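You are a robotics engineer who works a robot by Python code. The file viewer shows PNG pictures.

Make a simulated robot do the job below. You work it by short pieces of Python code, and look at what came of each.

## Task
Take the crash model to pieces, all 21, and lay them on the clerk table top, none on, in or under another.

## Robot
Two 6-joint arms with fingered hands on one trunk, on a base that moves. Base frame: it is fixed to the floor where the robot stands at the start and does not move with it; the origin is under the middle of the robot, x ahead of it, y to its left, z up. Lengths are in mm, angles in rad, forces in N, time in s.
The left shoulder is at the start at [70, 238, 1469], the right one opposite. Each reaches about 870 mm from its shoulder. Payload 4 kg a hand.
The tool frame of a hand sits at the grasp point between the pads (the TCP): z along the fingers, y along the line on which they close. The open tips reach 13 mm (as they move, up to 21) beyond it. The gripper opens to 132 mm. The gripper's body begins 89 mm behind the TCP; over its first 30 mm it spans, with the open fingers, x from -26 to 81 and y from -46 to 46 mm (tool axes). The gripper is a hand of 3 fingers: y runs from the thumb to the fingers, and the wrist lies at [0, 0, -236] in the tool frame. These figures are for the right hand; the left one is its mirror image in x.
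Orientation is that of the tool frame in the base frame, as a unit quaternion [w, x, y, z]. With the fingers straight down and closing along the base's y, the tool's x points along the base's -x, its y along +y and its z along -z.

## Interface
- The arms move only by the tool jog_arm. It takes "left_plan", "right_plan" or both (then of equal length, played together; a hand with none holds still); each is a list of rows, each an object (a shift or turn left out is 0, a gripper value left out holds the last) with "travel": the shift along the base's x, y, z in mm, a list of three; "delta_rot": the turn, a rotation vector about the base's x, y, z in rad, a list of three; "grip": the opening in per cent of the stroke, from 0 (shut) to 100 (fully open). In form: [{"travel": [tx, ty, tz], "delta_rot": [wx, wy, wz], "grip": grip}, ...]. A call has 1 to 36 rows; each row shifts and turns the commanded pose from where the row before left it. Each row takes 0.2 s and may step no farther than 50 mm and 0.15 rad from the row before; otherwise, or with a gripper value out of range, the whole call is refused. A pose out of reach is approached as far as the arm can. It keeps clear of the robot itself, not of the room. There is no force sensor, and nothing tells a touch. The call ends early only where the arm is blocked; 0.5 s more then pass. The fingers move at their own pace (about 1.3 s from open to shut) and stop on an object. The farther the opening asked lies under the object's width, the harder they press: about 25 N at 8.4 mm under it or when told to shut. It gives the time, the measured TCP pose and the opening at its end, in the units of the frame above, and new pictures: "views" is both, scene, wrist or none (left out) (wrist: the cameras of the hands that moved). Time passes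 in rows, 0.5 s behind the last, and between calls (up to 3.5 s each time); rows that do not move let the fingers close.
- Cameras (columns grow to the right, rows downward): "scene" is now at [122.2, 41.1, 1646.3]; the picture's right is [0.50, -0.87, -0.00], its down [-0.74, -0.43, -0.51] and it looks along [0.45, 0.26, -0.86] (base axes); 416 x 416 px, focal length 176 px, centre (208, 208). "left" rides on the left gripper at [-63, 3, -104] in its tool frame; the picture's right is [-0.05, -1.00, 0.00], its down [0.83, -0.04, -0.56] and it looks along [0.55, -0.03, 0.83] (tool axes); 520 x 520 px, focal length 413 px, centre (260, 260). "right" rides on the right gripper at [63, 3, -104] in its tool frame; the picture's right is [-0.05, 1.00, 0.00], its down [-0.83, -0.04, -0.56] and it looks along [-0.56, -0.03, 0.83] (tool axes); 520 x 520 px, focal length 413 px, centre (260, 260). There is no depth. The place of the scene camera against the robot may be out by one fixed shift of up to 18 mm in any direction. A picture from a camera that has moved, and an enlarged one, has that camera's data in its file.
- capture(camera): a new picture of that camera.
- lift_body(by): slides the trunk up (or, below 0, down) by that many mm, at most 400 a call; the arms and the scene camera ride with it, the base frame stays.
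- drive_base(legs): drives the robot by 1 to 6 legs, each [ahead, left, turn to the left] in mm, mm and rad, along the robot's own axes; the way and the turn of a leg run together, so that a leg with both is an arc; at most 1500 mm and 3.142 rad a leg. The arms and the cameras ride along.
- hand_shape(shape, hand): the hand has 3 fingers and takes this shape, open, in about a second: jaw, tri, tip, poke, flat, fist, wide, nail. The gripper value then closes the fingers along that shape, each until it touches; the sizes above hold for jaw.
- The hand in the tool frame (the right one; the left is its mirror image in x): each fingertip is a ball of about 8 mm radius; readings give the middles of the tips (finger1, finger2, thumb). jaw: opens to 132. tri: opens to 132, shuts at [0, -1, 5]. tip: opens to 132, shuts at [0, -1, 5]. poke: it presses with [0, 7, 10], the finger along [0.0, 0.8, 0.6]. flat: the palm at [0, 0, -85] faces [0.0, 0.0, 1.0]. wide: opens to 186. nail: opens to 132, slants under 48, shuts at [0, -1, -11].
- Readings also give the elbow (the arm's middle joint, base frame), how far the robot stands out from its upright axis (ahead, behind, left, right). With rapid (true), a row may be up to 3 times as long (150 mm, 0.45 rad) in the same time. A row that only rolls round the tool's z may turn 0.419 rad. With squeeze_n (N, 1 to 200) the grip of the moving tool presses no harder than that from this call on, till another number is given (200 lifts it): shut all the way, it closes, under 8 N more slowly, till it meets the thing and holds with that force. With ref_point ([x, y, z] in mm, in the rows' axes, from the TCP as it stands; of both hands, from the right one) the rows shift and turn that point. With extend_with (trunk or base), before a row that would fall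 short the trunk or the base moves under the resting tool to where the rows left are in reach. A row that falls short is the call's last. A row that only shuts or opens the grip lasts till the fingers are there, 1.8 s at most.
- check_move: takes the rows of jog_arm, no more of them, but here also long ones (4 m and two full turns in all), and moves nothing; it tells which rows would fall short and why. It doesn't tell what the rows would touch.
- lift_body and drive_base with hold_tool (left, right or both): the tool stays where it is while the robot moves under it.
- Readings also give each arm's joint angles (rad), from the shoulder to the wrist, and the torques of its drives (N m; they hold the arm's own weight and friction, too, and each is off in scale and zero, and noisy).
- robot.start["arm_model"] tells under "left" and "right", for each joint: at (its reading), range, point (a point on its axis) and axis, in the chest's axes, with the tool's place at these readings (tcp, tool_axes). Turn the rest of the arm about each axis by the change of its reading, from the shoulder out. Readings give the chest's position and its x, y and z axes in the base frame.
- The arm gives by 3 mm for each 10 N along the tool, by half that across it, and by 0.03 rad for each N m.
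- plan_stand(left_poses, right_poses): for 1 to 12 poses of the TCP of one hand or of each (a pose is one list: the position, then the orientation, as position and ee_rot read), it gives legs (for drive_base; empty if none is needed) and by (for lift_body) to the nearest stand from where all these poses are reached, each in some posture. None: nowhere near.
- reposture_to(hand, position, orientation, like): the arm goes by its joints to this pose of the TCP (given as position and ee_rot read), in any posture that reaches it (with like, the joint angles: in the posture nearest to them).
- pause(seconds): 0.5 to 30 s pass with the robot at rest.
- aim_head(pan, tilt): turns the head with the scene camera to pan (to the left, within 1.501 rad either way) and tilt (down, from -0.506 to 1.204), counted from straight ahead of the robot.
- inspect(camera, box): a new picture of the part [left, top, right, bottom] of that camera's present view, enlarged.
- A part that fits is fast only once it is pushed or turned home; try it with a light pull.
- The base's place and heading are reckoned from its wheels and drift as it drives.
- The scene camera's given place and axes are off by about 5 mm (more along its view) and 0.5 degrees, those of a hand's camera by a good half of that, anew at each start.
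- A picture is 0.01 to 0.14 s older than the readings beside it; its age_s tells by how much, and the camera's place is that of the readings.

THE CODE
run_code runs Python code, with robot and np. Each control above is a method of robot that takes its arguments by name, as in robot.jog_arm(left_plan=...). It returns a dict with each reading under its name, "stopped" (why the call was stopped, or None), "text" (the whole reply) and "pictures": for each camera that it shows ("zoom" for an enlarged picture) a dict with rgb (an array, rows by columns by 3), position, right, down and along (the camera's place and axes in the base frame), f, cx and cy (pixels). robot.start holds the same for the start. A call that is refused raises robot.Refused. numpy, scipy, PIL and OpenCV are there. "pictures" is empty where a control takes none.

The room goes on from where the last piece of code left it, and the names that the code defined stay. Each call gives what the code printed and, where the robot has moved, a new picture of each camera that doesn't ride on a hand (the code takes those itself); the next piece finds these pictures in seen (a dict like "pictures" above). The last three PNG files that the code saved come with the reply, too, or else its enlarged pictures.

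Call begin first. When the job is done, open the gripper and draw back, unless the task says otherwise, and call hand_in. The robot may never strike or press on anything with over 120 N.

Request:
begin()

```text
The code runs in /workdir/runs/start0.
time: 0.0
left_position: [377.1, 493.5, 1072.9]
left_ee_rot: [-0.001, 0.0, 1.0, -0.001]
left_opening: 132.0
left_shape: jaw
left_fingertips: [[-12.2, 73.7, 5.0], [11.6, 73.6, 5.0], [0.1, -74.5, 3.6]]
left_joint angles: [-0.379, 1.438, 0.0, 1.862, 1.332, -1.246, 1.876]
left_joint torques: [6.92, 9.13, -0.23, 0.69, -0.01, 0.01, 0.07]
left_elbow: [80.9, 554.9, 1419.9]
right_position: [545.3, -236.9, 1029.7]
right_ee_rot: [-0.001, 0.0, 1.0, 0.0]
right_opening: 132.2
right_shape: jaw
right_fingertips: [[12.3, 74.1, 4.9], [-11.4, 74.1, 4.0], [0.4, -74.8, 3.6]]
right_joint angles: [0.443, 0.0, 0.0, 1.468, 0.0, -1.909, -1.571]
right_joint torques: [13.79, 0.02, -0.13, 5.65, 0.11, 0.12, 0.07]
right_elbow: [235.8, -238.8, 1190.0]
trunk travel left (down, up): [-914.0, 26.0]
robot x, y, heading: [2.1, -0.6, -0.001]
stands out: [582.0, 235.0, 622.0, 322.0]
chest position: [3.8, 2.3, 1468.8]
chest axes: [[1.0, 0.0, -0.0022], [0.0, 1.0, -0.0011], [0.0022, 0.0011, 1.0]]
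head pan, tilt: [0.518, 1.028]
at 0 s; pictures: scene
```

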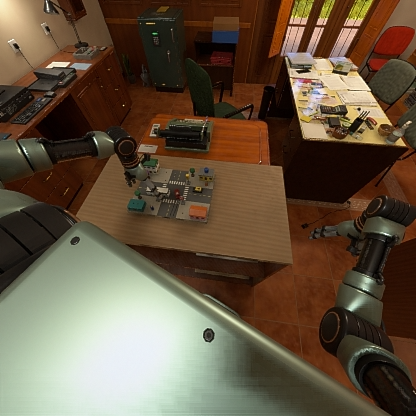

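```python
print({k:v for k,v in robot.start.items() if k not in('pictures','text')})
r=robot.inspect(camera='scene',box=[110,140,230,240])
print(r['text'])
print({k:v for k,v in r['pictures']['zoom'].items() if k!='rgb'}, r['pictures']['zoom']['rgb'].shape)
```

```text
{'stopped': None, 'time': 0.0, 'left_position': [377.1, 493.5, 1072.9], 'left_ee_rot': [-0.001, 0.0, 1.0, -0.001], 'left_opening': 132.0, 'left_shape': 'jaw', 'left_fingertips': [[-12.2, 73.7, 5.0], [11.6, 73.6, 5.0], [0.1, -74.5, 3.6]], 'left_joint angles': [-0.379, 1.438, 0.0, 1.862, 1.332, -1.246, 1.876], 'left_joint torques': [6.92, 9.13, -0.23, 0.69, -0.01, 0.01, 0.07], 'left_elbow': [80.9, 554.9, 1419.9], 'right_position': [545.3, -236.9, 1029.7], 'right_ee_rot': [-0.001, 0.0, 1.0, 0.0], 'right_opening': 132.2, 'right_shape': 'jaw', 'right_fingertips': [[12.3, 74.1, 4.9], [-11.4, 74.1, 4.0], [0.4, -74.8, 3.6]], 'right_joint angles': [0.443, 0.0, 0.0, 1.468, 0.0, -1.909, -1.571], 'right_joint torques': [13.79, 0.02, -0.13, 5.65, 0.11, 0.12, 0.07], 'right_elbow': [235.8, -238.8, 1190.0], 'trunk travel left (down, up)': [-914.0, 26.0], 'robot x, y, heading': [2.1, -0.6, -0.001], 'stands out': [582.0, 235.0, 622.0, 322.0], 'chest position': [3.8, 2.3, 1468.8], 'chest axes': [[1.0, 0.0, -0.0022], [0.0, 1.0, -0.0011], [0.0022, 0.0011, 1.0]], 'head pan, tilt': [0.518, 1.028], 'arm_model': {'left': {'at': [-0.37821, 1.4378, 0.0, 1.86279, 1.33186, -1.24651, 1.87605], 'range': [[-1.15192, 2.96706], [-0.40143, 2.56563], [0.0, 0.0], [0.03491, 2.51327], [-2.86234, 2.86234], [-2.00713, 2.00713], [-3.00197, 3.00197]], 'point': [[66.8, 166.2, 0.8], [66.8, 236.0, 0.9], [62.1, 331.3, -10.9], [79.0, 553.7, -49.3], [177.0, 553.4, -87.9], [371.0, 492.2, -155.8], [371.2, 492.3, -210.8]], 'axis': [[0.0, -1.0, -0.0011], [0.9301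, 0.0004, -0.3672], [0.0, 0.0, 0.0], [-0.364, -0.1316, -0.9221], [-0.9048, 0.285, 0.3165], [-0.301, -0.9536, -0.0017], [-0.0026, -0.001, 1.0]], 'slides': [False, False, False, False, False, False, False], 'tcp': [371.6, 492.5, -392.2], 'tool_axes': [[-1.0, 0.0005, -0.0026], [0.0005, 1.0, 0.001], [0.0026, 0.001, -1.0]]}, 'right': {'at': [0.44366, 0.0007, 0.0, 1.46695, 0.0007, -1.90939, -1.57062], 'range': [[-1.15192, 2.96706], [-0.40143, 2.56563], [0.0, 0.0], [0.03491, 2.51327], [-2.86234, 2.86234], [-2.00713, 2.00713], [-3.00197, 3.00197]], 'point': [[66.8, -169.6, 0.4], [66.8, -239.4, 0.3], [108.3, -239.3, -86.4], [232.0, -239.2, -276.0], [337.1, -239.3, -270.3], [539.2, -239.4, -198.4], [539.4, -239.3, -253.4]], 'axis': [[0.0, -1.0, -0.0011], [-0.9022, 0.0005, -0.4312], [0.0, 0.0, 0.0], [-0.0003, -1.0, -0.0006], [0.9421, -0.0004, 0.3355], [0.0, -1.0, -0.0012], [0.0035, 0.0012, -1.0]], 'slides': [False, False, False, False, False, False, False], 'tcp': [540.0, -239.1, -434.7], 'tool_axes': [[-1.0, 0.0003, -0.0035], [0.0003, 1.0, 0.0012], [0.0035, 0.0012, -1.0]]}}}
3.47 times; it has an f, cx and cy of its own
{'position': array([ 122.2,   41.1, 1646.3]), 'right': array([ 4.962e-01, -8.682e-01, -1.000e-04]), 'down': array([-0.7447, -0.4255, -0.5142]), 'along': array([ 0.4464,  0.2552, -0.8577]), 'f': 610.3, 'cx': 339.7, 'cy': 270.4, 'age_s': 0.047} (416, 416, 3)
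at 0 s; pictures: 002_zoom.png
```

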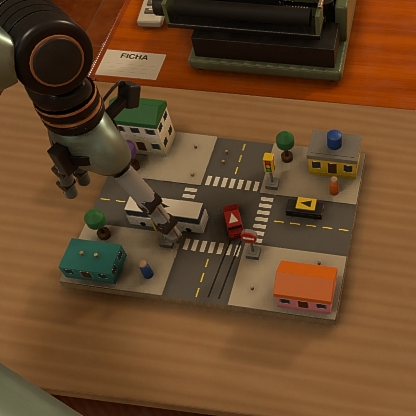

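```python
from PIL import Image
def save(p,name,scale=1):
    im=Image.fromarray(np.asarray(p['rgb']).astype(np.uint8))
    if scale!=1: im=im.resize((int(im.width*scale),int(im.height*scale)),Image.LANCZOS)
    im.save(name)
r=robot.capture(camera='left'); print(r['text']); L0=r['pictures']['left']; save(L0,'l0.png',2)
print({k:v for k,v in L0.items() if k!='rgb'})
r=robot.inspect(camera='scene',box=[60,80,310,330]); Z1=r['pictures']['zoom']; save(Z1,'z1.png',2)
r=robot.capture(camera='scene'); S0=r['pictures']['scene']; save(S0,'s0.png',2)
```

```text
taken
{'position': array([ 440.3,  498.4, 1176.3]), 'right': array([ 5.030e-02, -9.988e-01,  2.000e-04]), 'down': array([-0.8288, -0.0416,  0.5579]), 'along': array([-0.5572, -0.0283, -0.8299]), 'f': 413.2, 'cx': 260.0, 'cy': 260.0, 'age_s': 0.035}
at 0 s; pictures: l0.png, z1.png, s0.png
```

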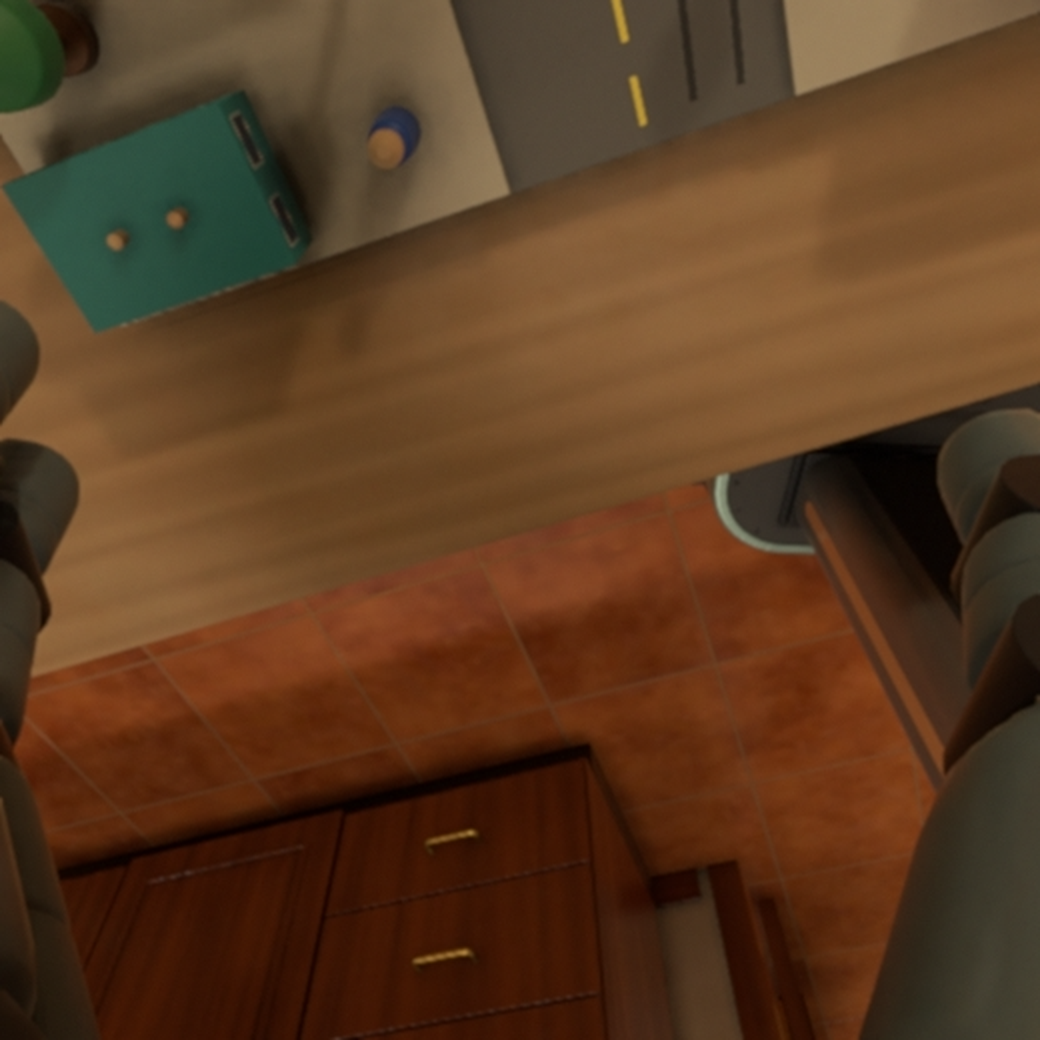

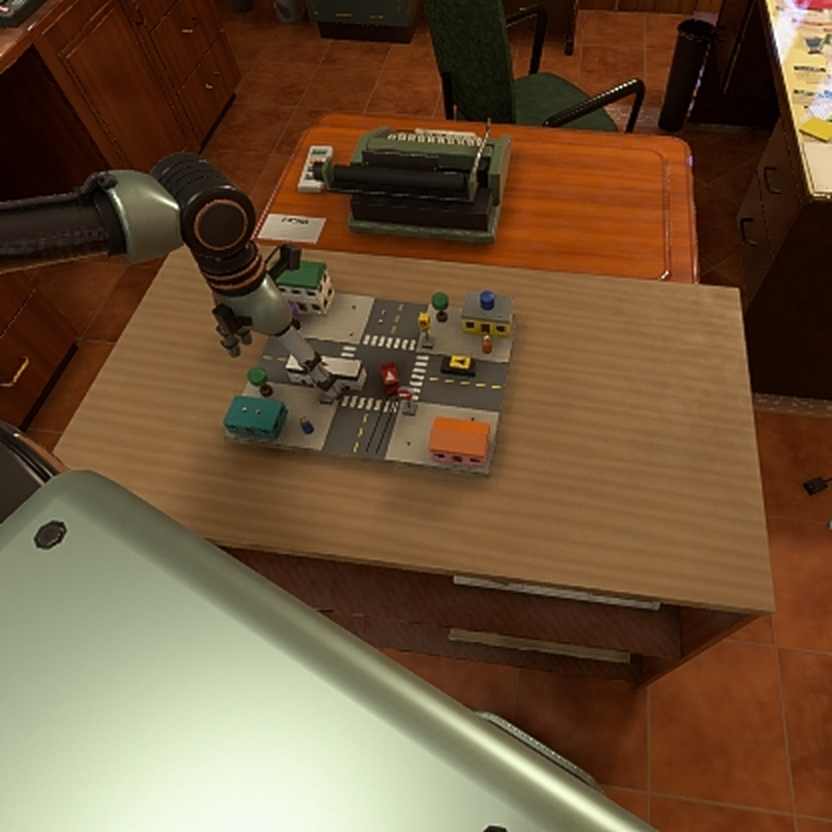

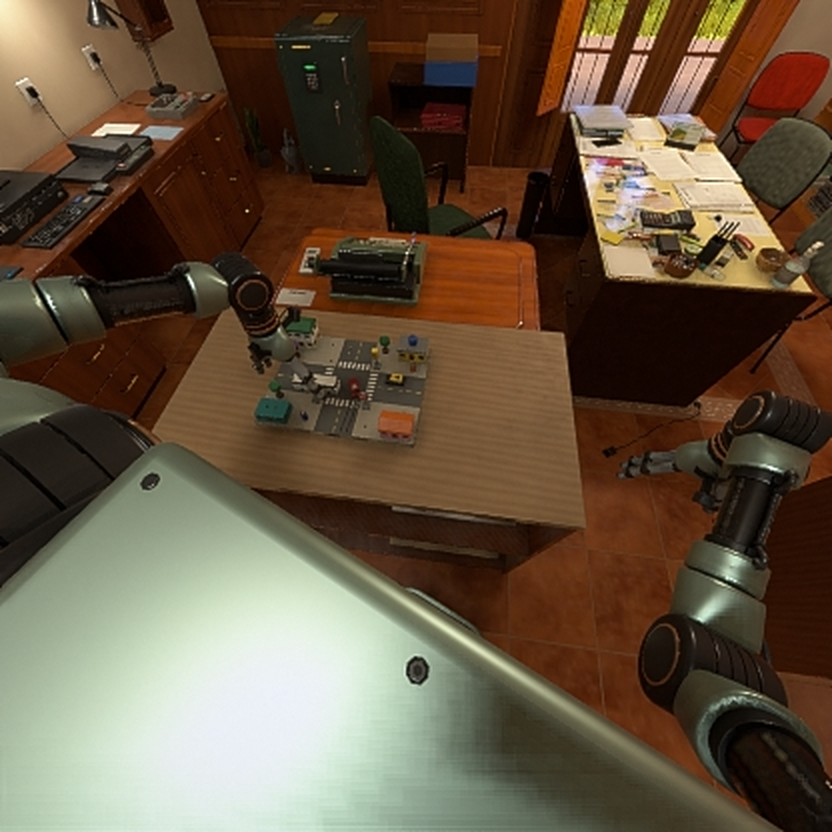

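```python
from scipy.spatial.transform import Rotation as Rot
np.set_printoptions(precision=1,suppress=True,linewidth=160)
def ray(p,u,v):
    d=np.array(p['along'])+np.array(p['right'])*(u-p['cx'])/p['f']+np.array(p['down'])*(v-p['cy'])/p['f']
    return np.array(p['position'],float),d/np.linalg.norm(d)
def onz(p,u,v,z):
    o,d=ray(p,u,v); return o+d*(z-o[2])/d[2]
def proj(p,X):
    d=np.array(X,float)-np.array(p['position']); w=d@np.array(p['along'])
    return np.array([p['cx']+p['f']*(d@np.array(p['right']))/w,p['cy']+p['f']*(d@np.array(p['down']))/w])
def tri(*obs):
    A=np.zeros((3,3));b=np.zeros(3);rs=[]
    for p,u,v in obs:
        o,d=ray(p,u,v);M=np.eye(3)-np.outer(d,d);A+=M;b+=M@o;rs.append((o,M))
    X=np.linalg.solve(A,b)
    return X,np.array([np.linalg.norm(M@(X-o)) for o,M in rs])
Z0=robot.inspect(camera='scene',box=[110,140,230,240])['pictures']['zoom']
print(tri((L0,58.5,120),(Z0,81,252)))
print(tri((L0,88.5,109),(Z0,96,254)))
print(tri((L0,193,75),(Z0,143,263)))
print(tri((L0,255,97),(Z0,162,294)))
print(tri((L0,397,47),(Z0,228,304)))
for z in (740,760,780):
    print(z,[onz(Z1,u/2,v/2,z) for u,v in [(740,288),(774,611),(172,247),(55,455)]])
```

```text
(array([356.2, 629.2, 878.6]), array([7.2, 7.2]))
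(array([364.6, 608. , 876.9]), array([7., 7.]))
(array([388.7, 537.9, 869.9]), array([5., 5.]))
(array([369.9, 495.5, 841.1]), array([4.4, 4.4]))
(array([407.2, 396.5, 841.3]), array([1., 1.]))
740 [array([1145.1,   27.3,  740. ]), array([ 521.6, -222.1,  740. ]), array([ 642.8, 1154.2,  740. ]), array([162.1, 947. , 740. ])]
760 [array([1122.5,   27.6,  760. ]), array([ 512.8, -216.3,  760. ]), array([ 631.3, 1129.6,  760. ]), array([161.2, 927. , 760. ])]
780 [array([1100. ,   27.9,  780. ]), array([ 504. , -210.5,  780. ]), array([ 619.8, 1105.1,  780. ]), array([160.3, 907. , 780. ])]
at 0 s; pictures: 006_zoom.png
```

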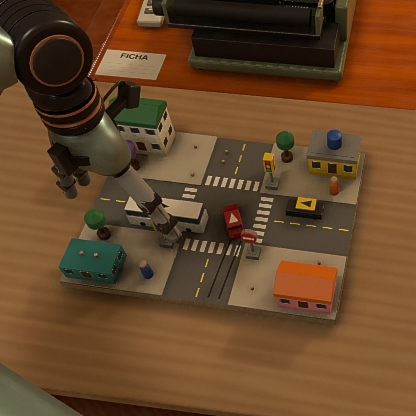

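```python
ST=dict(robot.start)
def upd(r):
    for k,v in r.items():
        if k not in('pictures','text'): ST[k]=v
    if r.get('stopped'): print('STOPPED:',r['stopped'])
    return r
def q2R(q): return Rot.from_quat([q[1],q[2],q[3],q[0]])
def R2q(R):
    x,y,z,w=R.as_quat(); return [float(w),float(x),float(y),float(z)]
def pose(h): return np.array(ST[h+'_position'],float),q2R(ST[h+'_ee_rot'])
RD=q2R([0,0,1,0])
def Rz(a): return Rot.from_rotvec([0,0,np.radians(a)])
def Ry(a): return Rot.from_rotvec([0,np.radians(a),0])
def Rx(a): return Rot.from_rotvec([np.radians(a),0,0])
def mkrows(p0,R0,p1,R1,step=45,rs=0.14,grip=None):
    dp=np.array(p1,float)-p0; w=(R1*R0.inv()).as_rotvec()
    n=int(max(1,np.ceil(np.linalg.norm(dp)/step),np.ceil(np.linalg.norm(w)/rs)))
    rows=[]
    for i in range(n):
        row={'travel':[float(x) for x in dp/n],'delta_rot':[float(x) for x in w/n]}
        if grip is not None: row['grip']=float(grip)
        rows.append(row)
    return rows
def jog(h,rows,**kw):
    r=None
    for i in range(0,len(rows),36):
        r=upd(robot.jog_arm(**{h+'_plan':rows[i:i+36]},**kw))
        if r.get('stopped'): break
    return r
def chk(h,p1,R1=None):
    p0,R0=pose(h)
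    if R1 is None:R1=R0
    r=robot.check_move(**{h+'_plan':[{'travel':[float(x) for x in np.array(p1)-p0],'delta_rot':[float(x) for x in (R1*R0.inv()).as_rotvec()]}]})
    return r['text']
def goto(h,p1,R1=None,step=45,rs=0.14,grip=None,**kw):
    p0,R0=pose(h)
    if R1 is None:R1=R0
    r=jog(h,mkrows(p0,R0,p1,R1,step,rs,grip),**kw)
    p,R=pose(h); e=np.linalg.norm(p-np.array(p1)); ea=np.degrees((R*R1.inv()).magnitude())
    if e>3 or ea>1.5: print('goto err',p-np.array(p1),ea)
    return r
def cap(c,name=None,scale=2):
    p=robot.capture(camera=c)['pictures'][c]
    if name: save(p,name,scale)
    return p
for p,R in [([450,500,1100],Ry(-33)*RD),([500,500,1100],Ry(-33)*RD),([550,450,1100],Ry(-45)*RD),([600,450,1100],Ry(-33)*RD)]:
    print(p,chk('left',p,R))
```

```text
[450, 500, 1100] left hand would fall short: row 1 (row 1: the arm can't take that pose from this posture; short by 75.0 mm and 0.559 rad; the last pose is in reach with the trunk moved by -450.0 mm; with extend_with the robot looks for a place from which the rows are in reach)
left fingertips at the last pose, as now bent (base frame): [[460.0, 575.0, 1104.0], [440.0, 575.0, 1091.0], [449.0, 426.0, 1098.0]]
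[500, 500, 1100] left hand would fall short: row 1 (row 1: the arm can't take that pose from this posture; short by 104.0 mm and 0.489 rad; another posture of the arm reaches the last pose; with extend_with the robot looks for a place from which the rows are in reach)
left fingertips at the last pose, as now bent (base frame): [[510.0, 575.0, 1104.0], [490.0, 575.0, 1091.0], [499.0, 426.0, 1098.0]]
[550, 450, 1100] every row is in reach
left fingertips at the last pose, as now bent (base frame): [[559.0, 525.0, 1107.0], [542.0, 525.0, 1090.0], [550.0, 376.0, 1099.0]]
[600, 450, 1100] every row is in reach
left fingertips at the last pose, as now bent (base frame): [[610.0, 525.0, 1104.0], [590.0, 525.0, 1091.0], [599.0, 376.0, 1098.0]]
at 0 s; pictures: scene
```

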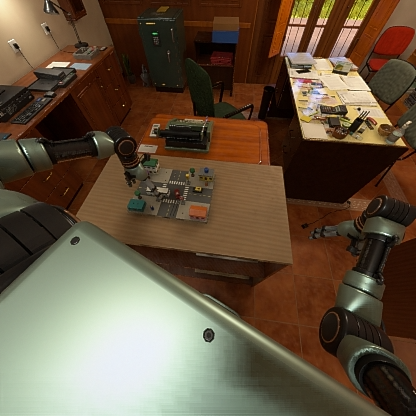

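```python
goto('left',[600,470,1110],Ry(-33)*RD)
L1=cap('left','l1.png')
print({k:v for k,v in L1.items() if k!='rgb'})
print(ST['left_joint angles'],ST['left_elbow'])
```

```text
{'position': array([ 595.2,  472.4, 1230. ]), 'right': array([ 0., -1.,  0.]), 'down': array([-1., -0.,  0.]), 'along': array([-0., -0., -1.]), 'f': 413.2, 'cx': 260.0, 'cy': 260.0, 'age_s': 0.032}
[0.239, 0.749, 0.0, 1.609, 0.738, -1.262, 1.599] [157.9, 456.7, 1244.5]
at 2 s; pictures: scene, l1.png
```

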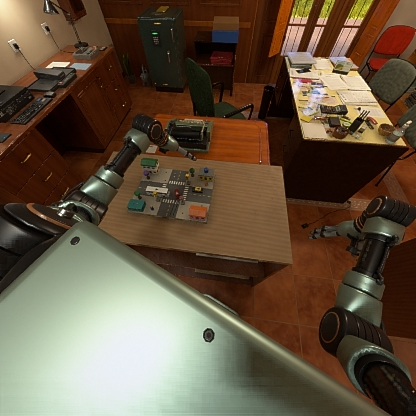

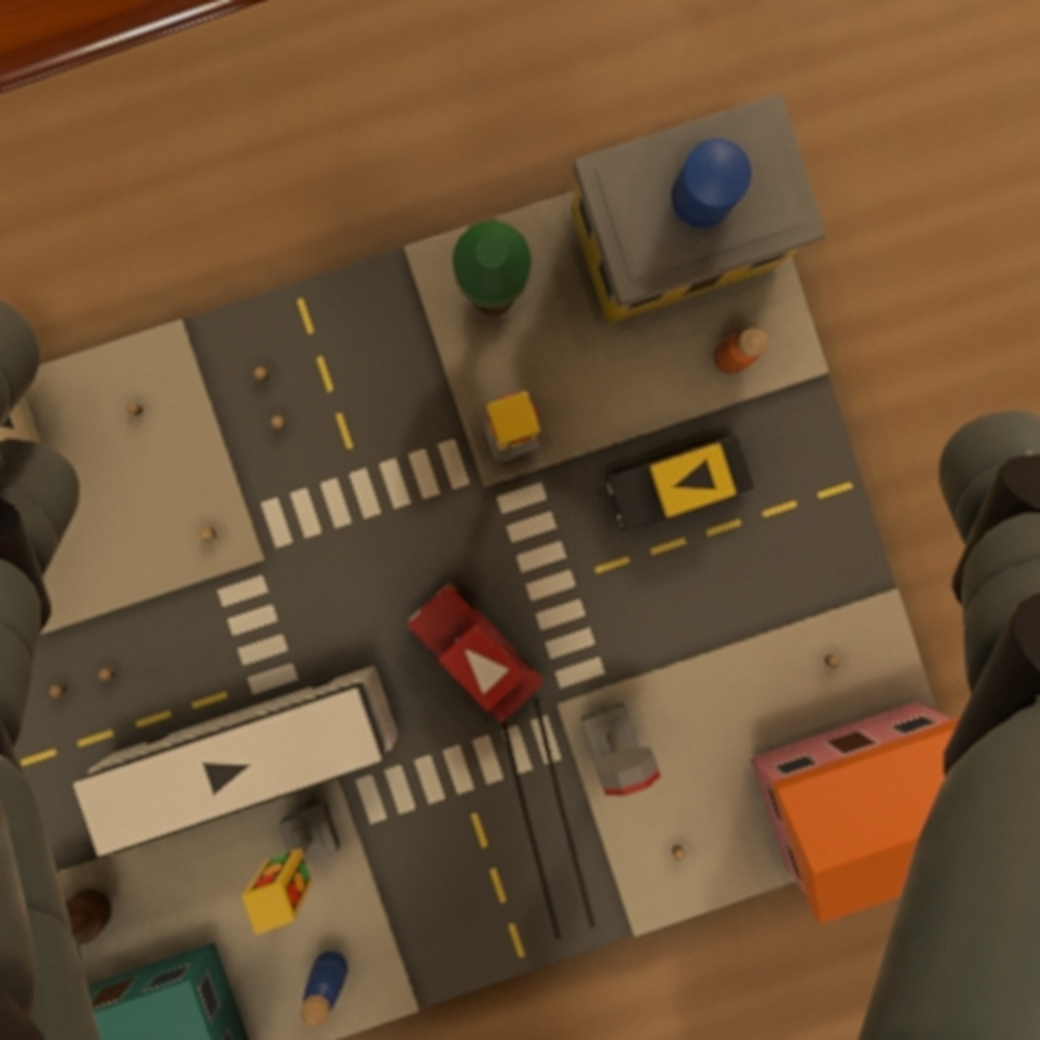

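```python
Z2=robot.inspect(camera='scene',box=[120,150,190,220])['pictures']['zoom']; save(Z2,'z2.png',2)
Z3=robot.inspect(camera='scene',box=[155,155,225,225])['pictures']['zoom']; save(Z3,'z3.png',2)
print(chk('left',[560,630,1110],Rz(18)*Ry(-33)*RD))
goto('left',[560,630,1110],Rz(18)*Ry(-33)*RD)
L2=cap('left','l2.png')
print(ST['left_joint angles'],ST['left_elbow'])
```

```text
every row is in reach
left fingertips at the last pose, as now bent (base frame): [[548.0, 705.0, 1115.0], [529.0, 699.0, 1101.0], [583.0, 560.0, 1109.0]]
goto err [-2.4 -2.4  3.6] 0.399525368114176
[0.145, 1.04, 0.0, 1.395, 0.929, -1.054, 1.751] [120.6, 513.0, 1310.4]
at 4 s; pictures: scene, z2.png, z3.png, l2.png
```

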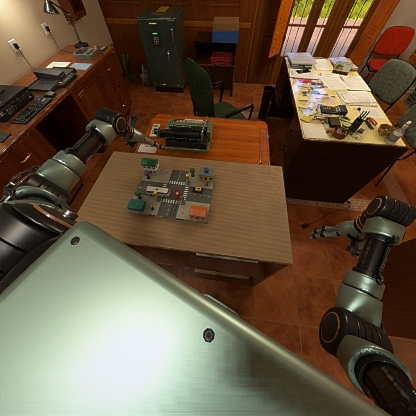

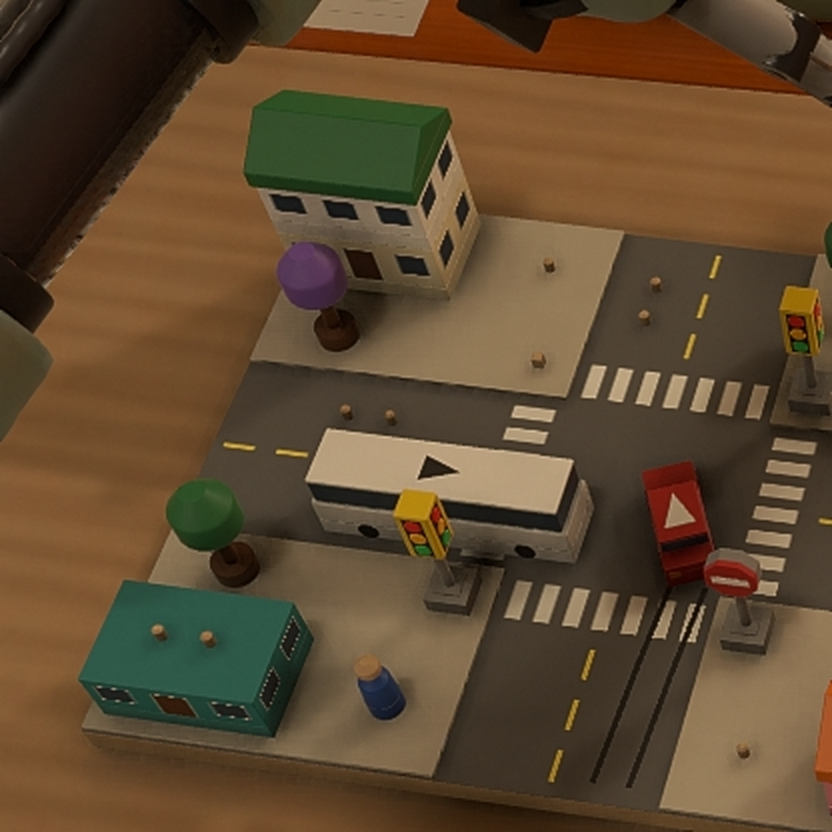

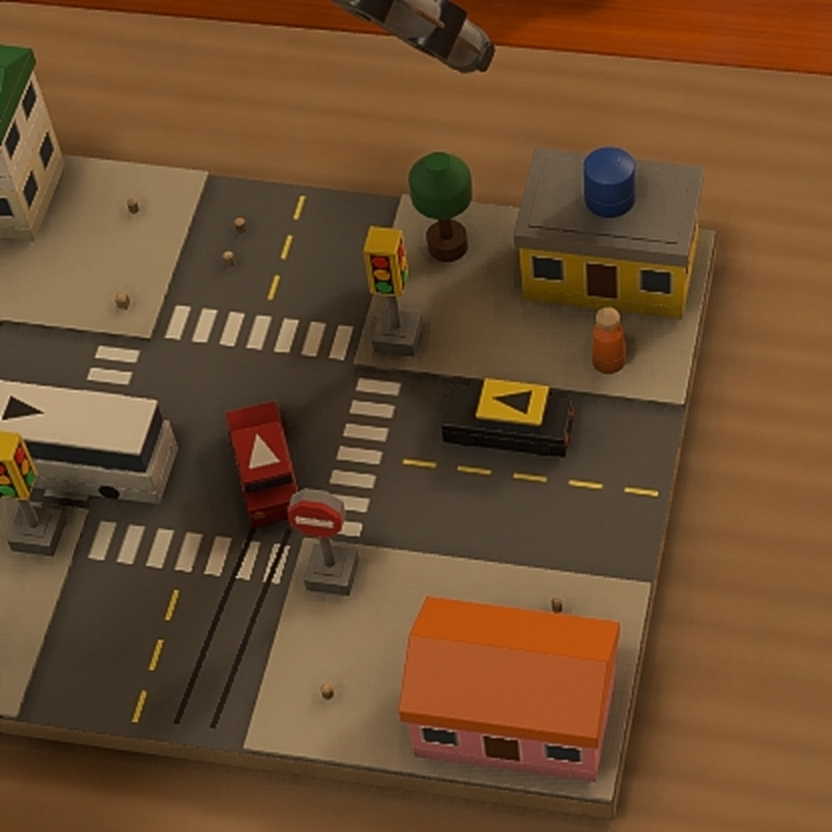

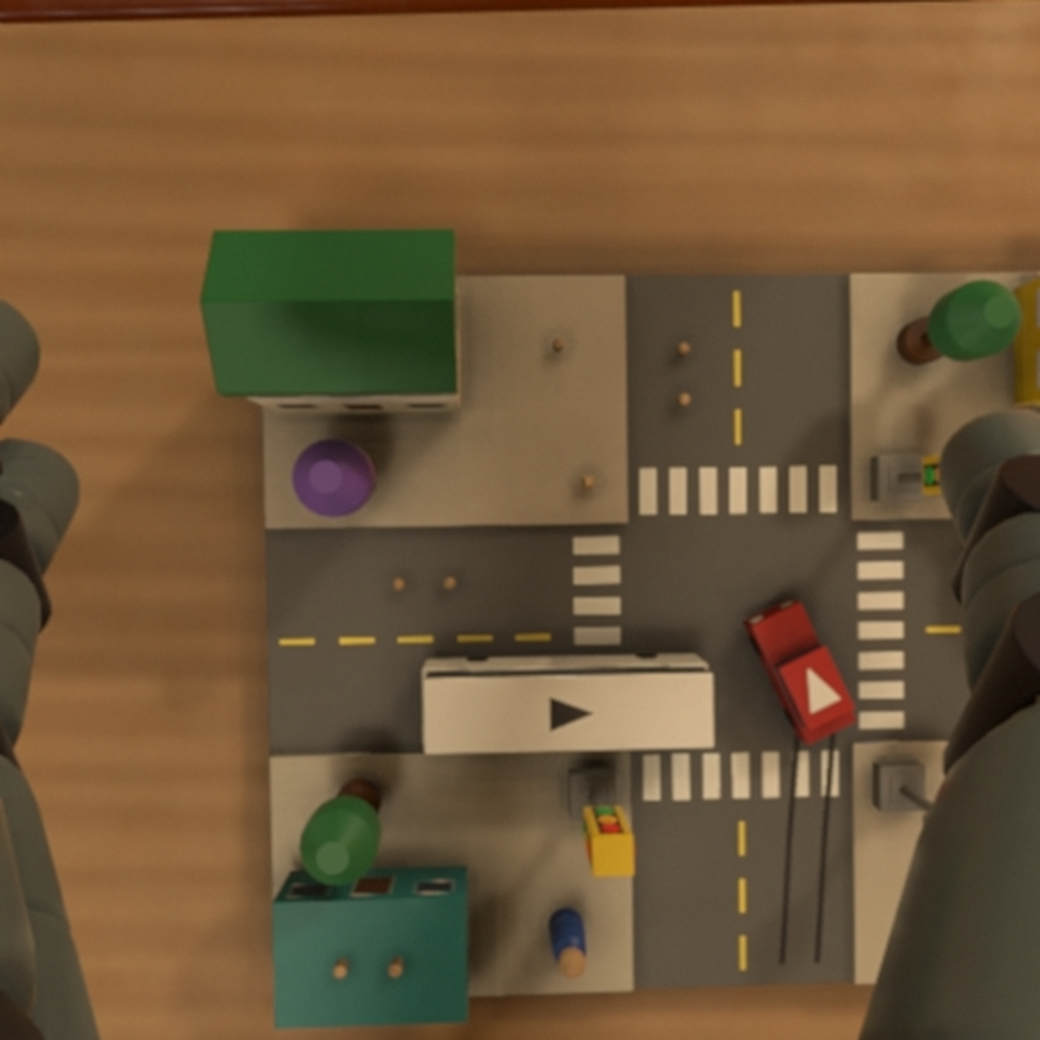

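```python
def t2(a,b,pa=None,pb=None):
    pa=pa or L1; pb=pb or L2
    return tri((pa,a[0]/2,a[1]/2),(pb,b[0]/2,b[1]/2))
pts={'peg1':((135,409),(557,345)),'peg2':((208,533),(588,482)),'peg3':((261,373),(684,348)),'peg4':((278,422),(684,399)),'peg5':((57,690),(399,583)),'peg6':((106,674),(449,582)),
'curb far L':((184,320),(626,276)),'curb far R':((405,247),(851,274)),'curb inner':((263,559),(627,522)),'curb near L':((418,1009),(633,990)),'curb near R':((635,936),(856,984)),
'dash':((305,315),(737,308)),'dash2':((516,940),(742,952)),
'tree far top':((491,250),(997,313)),'bus tri':((248,770),(592,713)),'bus c1':((361,686),(712,671)),'bus c2':((383,759),(714,747)),'bus c3':((76,783),(423,674)),'red tri':((468,649),(807,668)),
'blue fig':((315,1012),(572,963)),'tl top':((268,908),(613,856))}
for k,(a,b) in pts.items(): print(k,*t2(a,b))
```

```text
peg1 [629.9 630.5 868.2] [0.3 0.3]
peg2 [577.9 596.8 869.4] [0.3 0.3]
peg3 [648.3 577.3 868.4] [0.1 0.1]
peg4 [627.4 569.3 867.5] [0.3 0.3]
peg5 [507.1 659.6 867.6] [0.1 0.1]
peg6 [514.9 639.  867.3] [0. 0.]
curb far L [670.  612.3 865.2] [0.2 0.2]
curb far R [706.5 517.9 865.7] [0.3 0.3]
curb inner [567.5 573.9 865.6] [0.3 0.3]
curb near L [370.1 497.6 864.6] [0.2 0.2]
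curb near R [406.2 402.3 864.9] [0. 0.]
dash [675.  560.4 863.7] [0.4 0.4]
dash2 [401.3 455.4 861.9] [0.1 0.1]
tree far top [688.3 478.9 925.2] [0.8 0.8]
bus tri [488.1 566.  903.5] [0.9 0.9]
bus c1 [520.5 524.2 896.1] [0.1 0.1]
bus c2 [492.1 513.6 899.4] [0.1 0.1]
bus c3 [478.6 635.1 898.2] [0.9 0.9]
red tri [534.8 482.1 883.4] [0.2 0.2]
blue fig [388.  536.9 897. ] [0.1 0.1]
tl top [449.1 547.4 936.3] [0. 0.]
at 4 s; pictures: none, as the robot has not moved
```

```python
print([onz(L0,u/2,v/2,850) for u,v in [(30,678),(1040,385)]],[onz(L2,u/2,v/2,850) for u,v in [(0,23),(1040,0)]])
print([onz(Z1,u/2,v/2,850) for u,v in [(740,288),(774,611),(172,247),(55,455)]])
print(chk('right',[400,-420,1030],Rz(111)*RD))
print(chk('right',[400,-420,1030],Rz(80)*RD))
```

```text
[array([104. , 749.2, 850. ]), array([302.1, 268.1, 850. ])] [array([680.9, 916.5, 850. ]), array([864. , 474.2, 850. ])]
[array([1021.,   29.,  850.]), array([ 473.1, -190.1,  850. ]), array([ 579.6, 1019.1,  850. ]), array([157.2, 837. , 850. ])]
right hand would fall short: row 1 (row 1: joint 6 at its end (1 is at the shoulder); short by 40.0 mm and 0.332 rad; another posture of the arm reaches the last pose; with extend_with the robot looks for a place from which the rows are in reach)
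right fingertips at the last pose, as now bent (base frame): [[335.0, -458.0, 1026.0], [326.0, -435.0, 1026.0], [469.0, -393.0, 1027.0]]
every row is in reach
right fingertips at the last pose, as now bent (base frame): [[324.0, -419.0, 1026.0], [329.0, -395.0, 1026.0], [473.0, -433.0, 1027.0]]
at 4 s; pictures: scene
```

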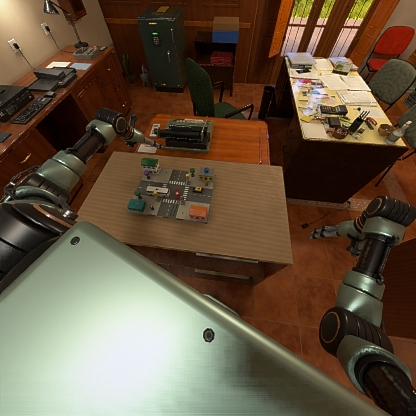

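```python
r=upd(robot.aim_head(pan=-1.0,tilt=0.8)); save(r['pictures']['scene'],'a.png',2)
r=upd(robot.aim_head(pan=1.4,tilt=0.7)); save(r['pictures']['scene'],'b.png',2)
r=upd(robot.aim_head(pan=0.45,tilt=0.95))
goto('right',[400,-400,1040],Rz(85)*RD)
R1=cap('right','r1.png')
```

```text
at 13 s; pictures: scene, a.png, b.png, r1.png
```

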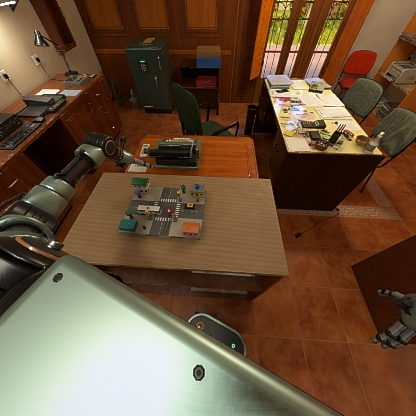

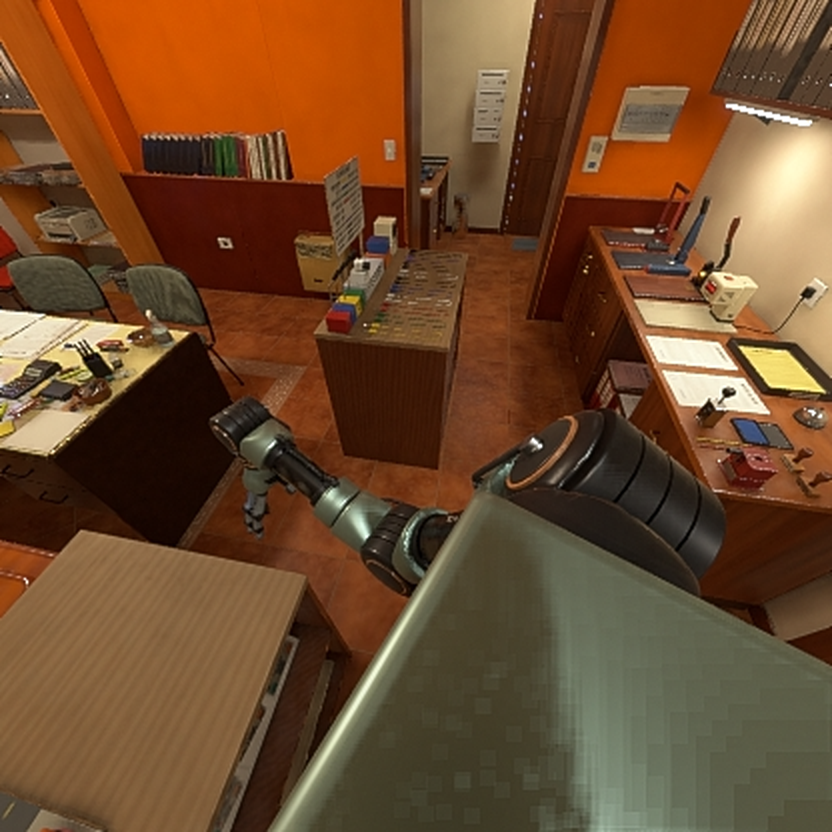

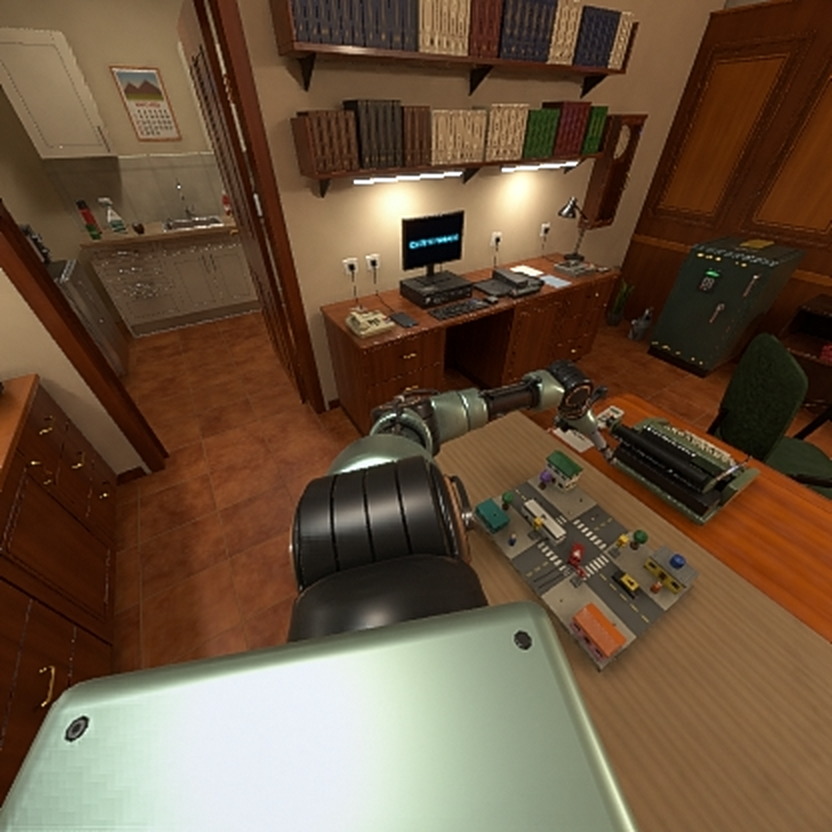

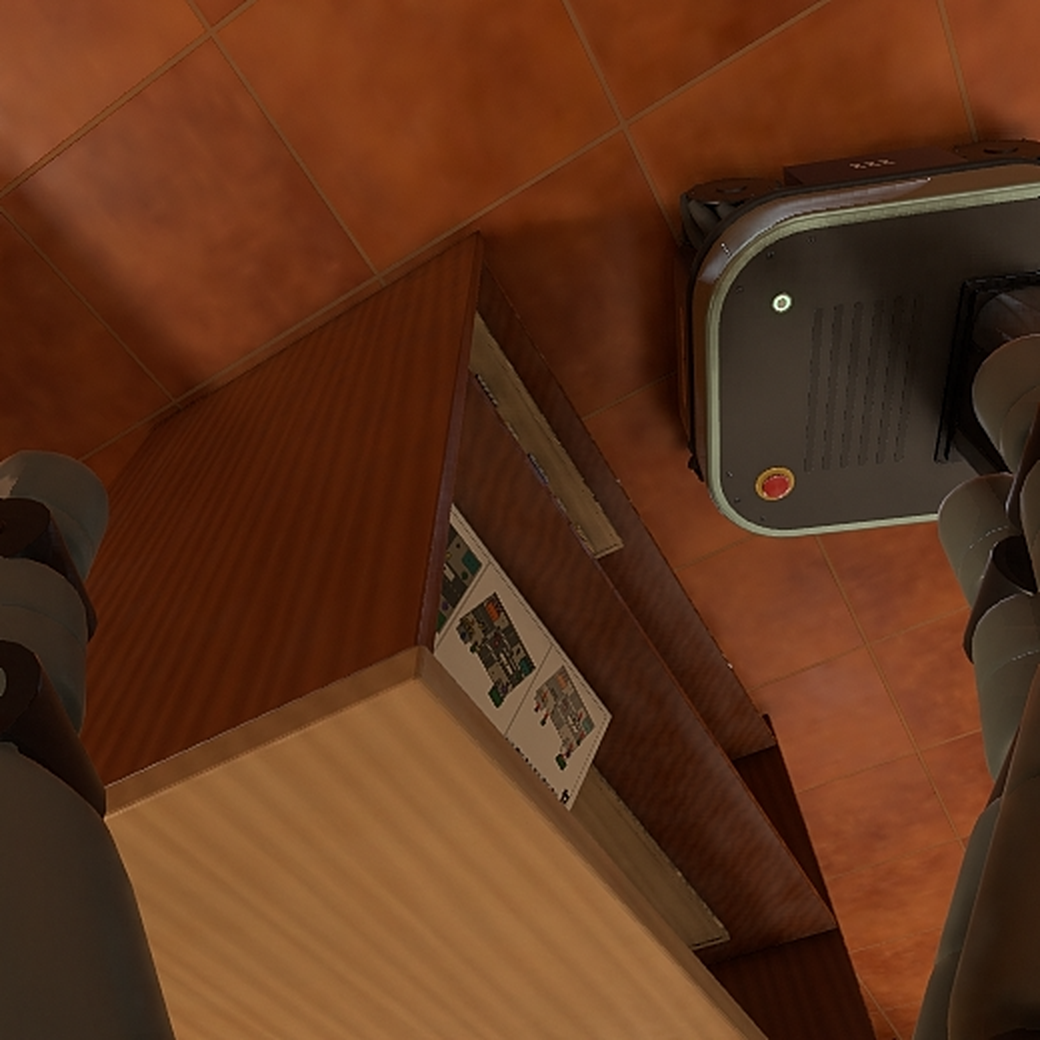

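```python
z=robot.inspect(camera='right',box=[180,240,350,410])['pictures']['zoom']; save(z,'a.png',2)
print({k:v for k,v in R1.items() if k!='rgb'})
for zz in (150,200,250,300):
    print(zz,[onz(R1,u/2,v/2,zz) for u,v in [(706,400),(780,535),(900,525),(850,190),(950,180),(675,330),(781,302),(775,484)]])
print([onz(R1,u/2,v/2,0) for u,v in [(478,232),(766,715),(600,450),(683,200),(740,178)]])
print([onz(R1,u/2,v/2,850) for u,v in [(417,677),(105,818),(752,1038)]])
```

```text
{'position': array([ 389.8, -463. , 1144.8]), 'right': array([-1. ,  0.1,  0. ]), 'down': array([0.1, 0.8, 0.6]), 'along': array([ 0.1,  0.6, -0.8]), 'f': 413.2, 'cx': 260.0, 'cy': 260.0, 'age_s': 0.038}
150 [array([208.3,  43.9, 150. ]), array([103.2, 278.4, 150. ]), array([-69.6, 284.7, 150. ]), array([  41.6, -199.2,  150. ]), array([ -70.3, -194.6,  150. ]), array([245.7, -58.9, 150. ]), array([115., -77., 150.]), array([113.5, 188.4, 150. ])]
200 [array([217.4,  18.4, 200. ]), array([117.6, 241.1, 200. ]), array([-46.5, 247.2, 200. ]), array([  59.1, -212.5,  200. ]), array([ -47.2, -208.1,  200. ]), array([253. , -79.2, 200. ]), array([128.8, -96.4, 200. ]), array([127.4, 155.7, 200. ])]
250 [array([226.5,  -7.1, 250. ]), array([132. , 203.9, 250. ]), array([-23.5, 209.6, 250. ]), array([  76.6, -225.7,  250. ]), array([ -24.1, -221.6,  250. ]), array([260.2, -99.5, 250. ]), array([ 142.6, -115.8,  250. ]), array([141.3, 122.9, 250. ])]
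300 [array([235.7, -32.6, 300. ]), array([146.4, 166.6, 300. ]), array([ -0.4, 172. , 300. ]), array([  94.1, -239. ,  300. ]), array([  -1. , -235.1,  300. ]), array([ 267.4, -119.8,  300. ]), array([ 156.4, -135.2,  300. ]), array([155.1,  90.2, 300. ])]
[array([ 483.3, -173.7,    0. ]), array([ 71.5, 828.6,   0. ]), array([347.9, 184.5,   0. ]), array([ 207.5, -177.1,    0. ]), array([ 132.9, -194.5,    0. ])]
[array([ 478.9, -181.7,  850. ]), array([676. , -98.5, 850. ]), array([308.6, 216.4, 850. ])]
at 13 s; pictures: a.png
```

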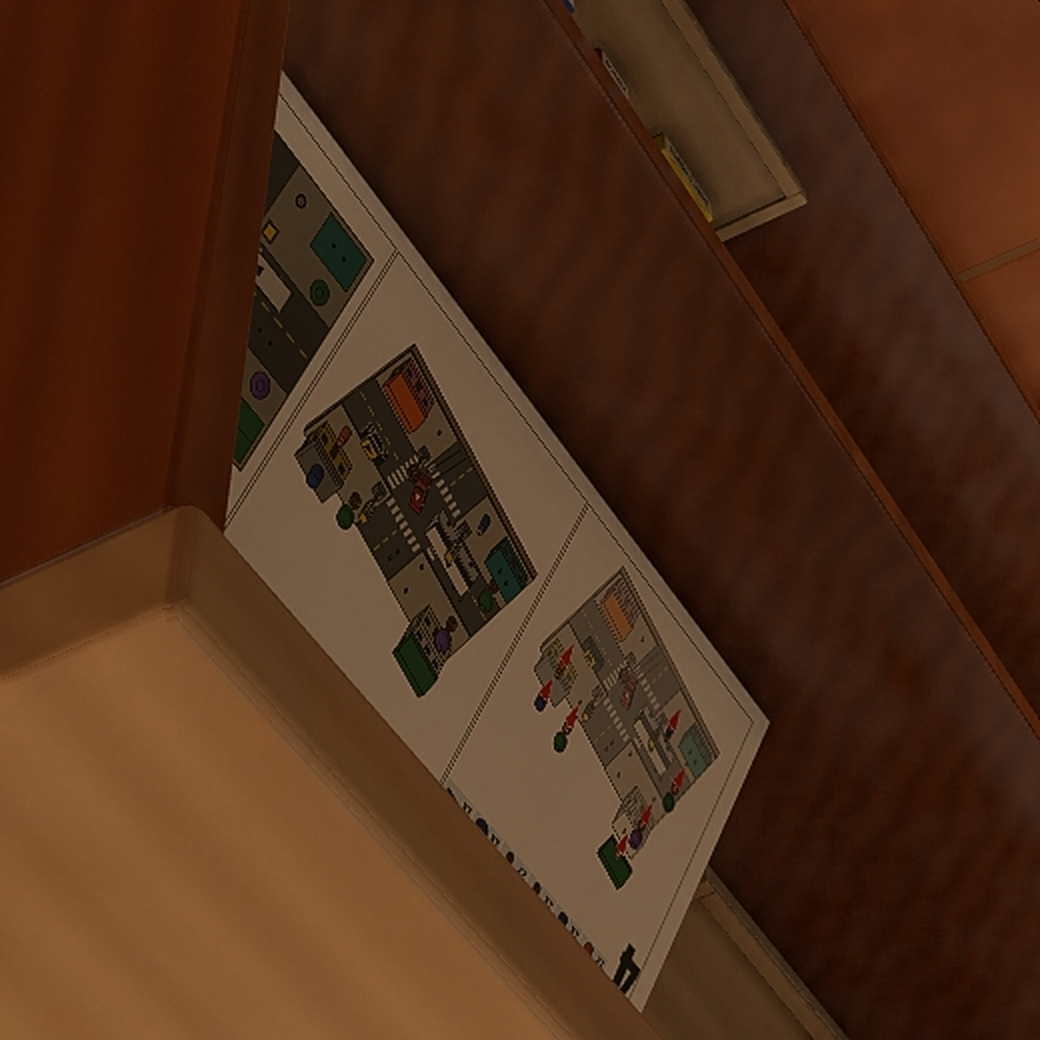

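```python
AM=robot.start['arm_model']
from scipy.optimize import least_squares
def fk(h,q,full=False):
    m=AM[h]; R=np.eye(3); t=np.zeros(3); pts=[]
    for i in range(7):
        a=np.array(m['axis'][i]); p=np.array(m['point'][i])
        pts.append(R@p+t)
        if np.linalg.norm(a)<.5: continue
        Ri=Rot.from_rotvec(a/np.linalg.norm(a)*(q[i]-m['at'][i])).as_matrix()
        t=R@(p-Ri@p)+t; R=R@Ri
    P=R@np.array(m['tcp'])+t; Rt=R@np.array(m['tool_axes']).T
    return (P,Rt,pts) if full else (P,Rt)
def chest():
    return np.array(ST['chest position'],float),np.array(ST['chest axes'],float).T
def ik(h,p,R,q0=None,dz=0,ch=None):
    c,A=ch or chest(); c=c+[0,0,dz]
    pl=A.T@(np.array(p)-c); Rl=A.T@R.as_matrix()
    q0=np.array(ST[h+'_joint angles'] if q0 is None else q0,float); idx=[0,1,3,4,5,6]
    rg=np.array(AM[h]['range'])[idx]
    def f(x):
        q=np.zeros(7);q[idx]=x;P,Rt=fk(h,q)
        return np.r_[P-pl,200*Rot.from_matrix(Rt@Rl.T).as_rotvec()]
    s=least_squares(f,np.clip(q0[idx],rg[:,0]+1e-3,rg[:,1]-1e-3),bounds=(rg[:,0],rg[:,1]),max_nfev=60)
    q=np.zeros(7);q[idx]=s.x
    pts=fk(h,q,True)[2]
    return q,np.linalg.norm(s.fun),c+A@pts[3]
for h in('left','right'):
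    c,A=chest();P,Rt=fk(h,ST[h+'_joint angles']);print(c+A@P,ST[h+'_position'],ST[h+'_joint angles'])
goto('right',[450,-280,1090],RD)
print(chk('left',[450,300,1100],RD))
goto('left',[450,300,1100],RD)
print(ST['left_joint angles'],ST['right_joint angles'],ST['stands out'])
```

```text
[ 555.   626.  1115.6] [556.7, 626.6, 1114.2] [0.15, 1.037, 0.0, 1.389, 0.925, -1.058, 1.747]
[ 398.3 -402.5 1041.5] [399.6, -399.8, 1041.4] [-0.045, 0.754, 0.0, 1.923, 0.777, -1.782, -2.812]
goto err [-26.4 -61.1 -26. ] 42.306769979285285
left hand would fall short: row 1 (row 1: joint 5 at its end (1 is at the shoulder); short by 50.0 mm and 0.105 rad; no clear posture reaches the last pose from here; it does with the base 0.0 mm ahead and -100.0 to the left; it does with the tool turned by [-0.262, 0.0, 0.0] rad about the base axes; with extend_with the robot looks for a place from which the rows are in reach)
left fingertips at the last pose, as now bent (base frame): [[463.0, 378.0, 1093.0], [439.0, 378.0, 1093.0], [452.0, 229.0, 1094.0]]
goto err [18.9 52.8 -3.3] 6.312945653895344
[0.22, 0.48, 0.0, 1.923, 0.508, -2.009, 1.789] [0.096, 0.485, 0.0, 1.97, 0.545, -2.009, -2.107] [545.0, 235.0, 454.0, 456.0]
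at 18 s; pictures: scene
```

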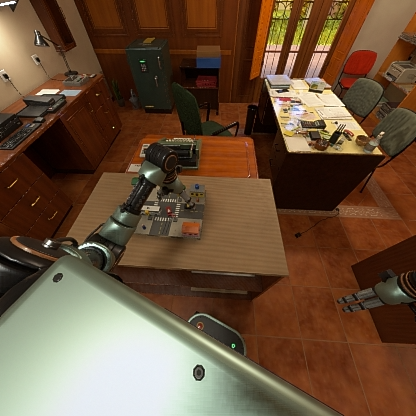

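```python
def reachmap(h,cz,z,R,xs=range(300,761,40),ys=range(160,-641,-80)):
    ch=(np.array([3.,0,cz]),np.eye(3))
    print('chest',cz,'z',z,'   x:',list(xs))
    for y in ys:
        s=''
        for x in xs:
            best=None
            for q0 in ([0.4,0.3,0,1.2,0.3,-1.5,-1.5],[0.5,1.2,0,1.2,1.2,-1.4,-1.5]):
                q,e,el=ik(h,[x,y,z],R,q0=q0,ch=ch)
                if best is None or e<best[1]: best=(q,e,el)
                if e<1:break
            s+=' #' if best[1]<1.5 else ' .'
        print('%5d'%y,s)
for cz in (1469,1380,1300):
    for z in (880,990):
        reachmap('right',cz,z,RD)
```

```text
chest 1469 z 880    x: [300, 340, 380, 420, 460, 500, 540, 580, 620, 660, 700, 740]
  160  . . . . . . . . . . . .
   80  . . . . . . . . . . . .
    0  . . . . . . # . . . . .
  -80  . . . . # # # # . . . .
 -160  # # # # # # # # . . . .
 -240  # # # # # # # # . . . .
 -320  # # # # # # # # . . . .
 -400  # # # # # # # # . . . .
 -480  # # # # # # # . . . . .
 -560  # # # # # . . . . . . .
 -640  # # # # . . . . . . . .
chest 1469 z 990    x: [300, 340, 380, 420, 460, 500, 540, 580, 620, 660, 700, 740]
  160  . . . . . . . . . . . .
   80  . . . . . . . . . . . .
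    0  . . . . . . . . . . . .
  -80  . . . . . . # # # . . .
 -160  . . # # # # # # # . . .
 -240  # # # # # # # # # # . .
 -320  # # # # # # # # # . . .
 -400  # # # # # # # # # . . .
 -480  # # # # # # # # . . . .
 -560  . # # # # # # . . . . .
 -640  # # # # # # . . . . . .
chest 1380 z 880    x: [300, 340, 380, 420, 460, 500, 540, 580, 620, 660, 700, 740]
  160  . . . . . . . . . . . .
   80  . . . . . . . . . . . .
    0  . . . . . . . . . . . .
  -80  . . . . . # # # # . . .
 -160  . # # # # # # # # . . .
 -240  # # # # # # # # # . . .
 -320  # # # # # # # # # . . .
 -400  # # # # # # # # # . . .
 -480  # # # # # # # # . . . .
 -560  # # # # # # # . . . . .
 -640  # # # # # . . . . . . .
chest 1380 z 990    x: [300, 340, 380, 420, 460, 500, 540, 580, 620, 660, 700, 740]
  160  . . . . . . . . . . . .
   80  . . . . . . . . . . . .
    0  . . . . . . . . . . . .
  -80  . . . . . . . # # # . .
 -160  . . . . . . # # # # . .
 -240  . . . . . . . # # # . .
 -320  # # . . . . # # # # . .
 -400  . # # # # # # # # # . .
 -480  . . # # # # # # # . . .
 -560  . . # # # # # # . . . .
 -640  . . # # # # # . . . . .
chest 1300 z 880    x: [300, 340, 380, 420, 460, 500, 540, 580, 620, 660, 700, 740]
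  160  . . . . . . . . . . . .
   80  . . . . . . . . . . . .
    0  . . . . . . . . . . . .
  -80  . . . . . . # # # # . .
 -160  . . . . # # # # # # . .
 -240  . . . . . . # # # # . .
 -320  # # # . # # # # # # . .
 -400  . # # # # # # # # # . .
 -480  . . # # # # # # # . . .
 -560  . . # # # # # # . . . .
 -640  . . # # # # . . . . . .
chest 1300 z 990    x: [300, 340, 380, 420, 460, 500, 540, 580, 620, 660, 700, 740]
  160  . . . . . . . . . . . .
   80  . . . . . . . . . . . .
    0  . . . . . . . . . . . .
  -80  . . . . . . . . # # . .
 -160  . . . . . . . . . # # .
 -240  . . . . . . . . . # # .
 -320  # . . . . . . . . # # .
 -400  . . # . . . . . # # . .
 -480  . . . # # . . # # . . .
 -560  . . . # # # # # # . . .
 -640  . . . # # # # . . . . .
at 18 s; pictures: none, as the robot has not moved
```

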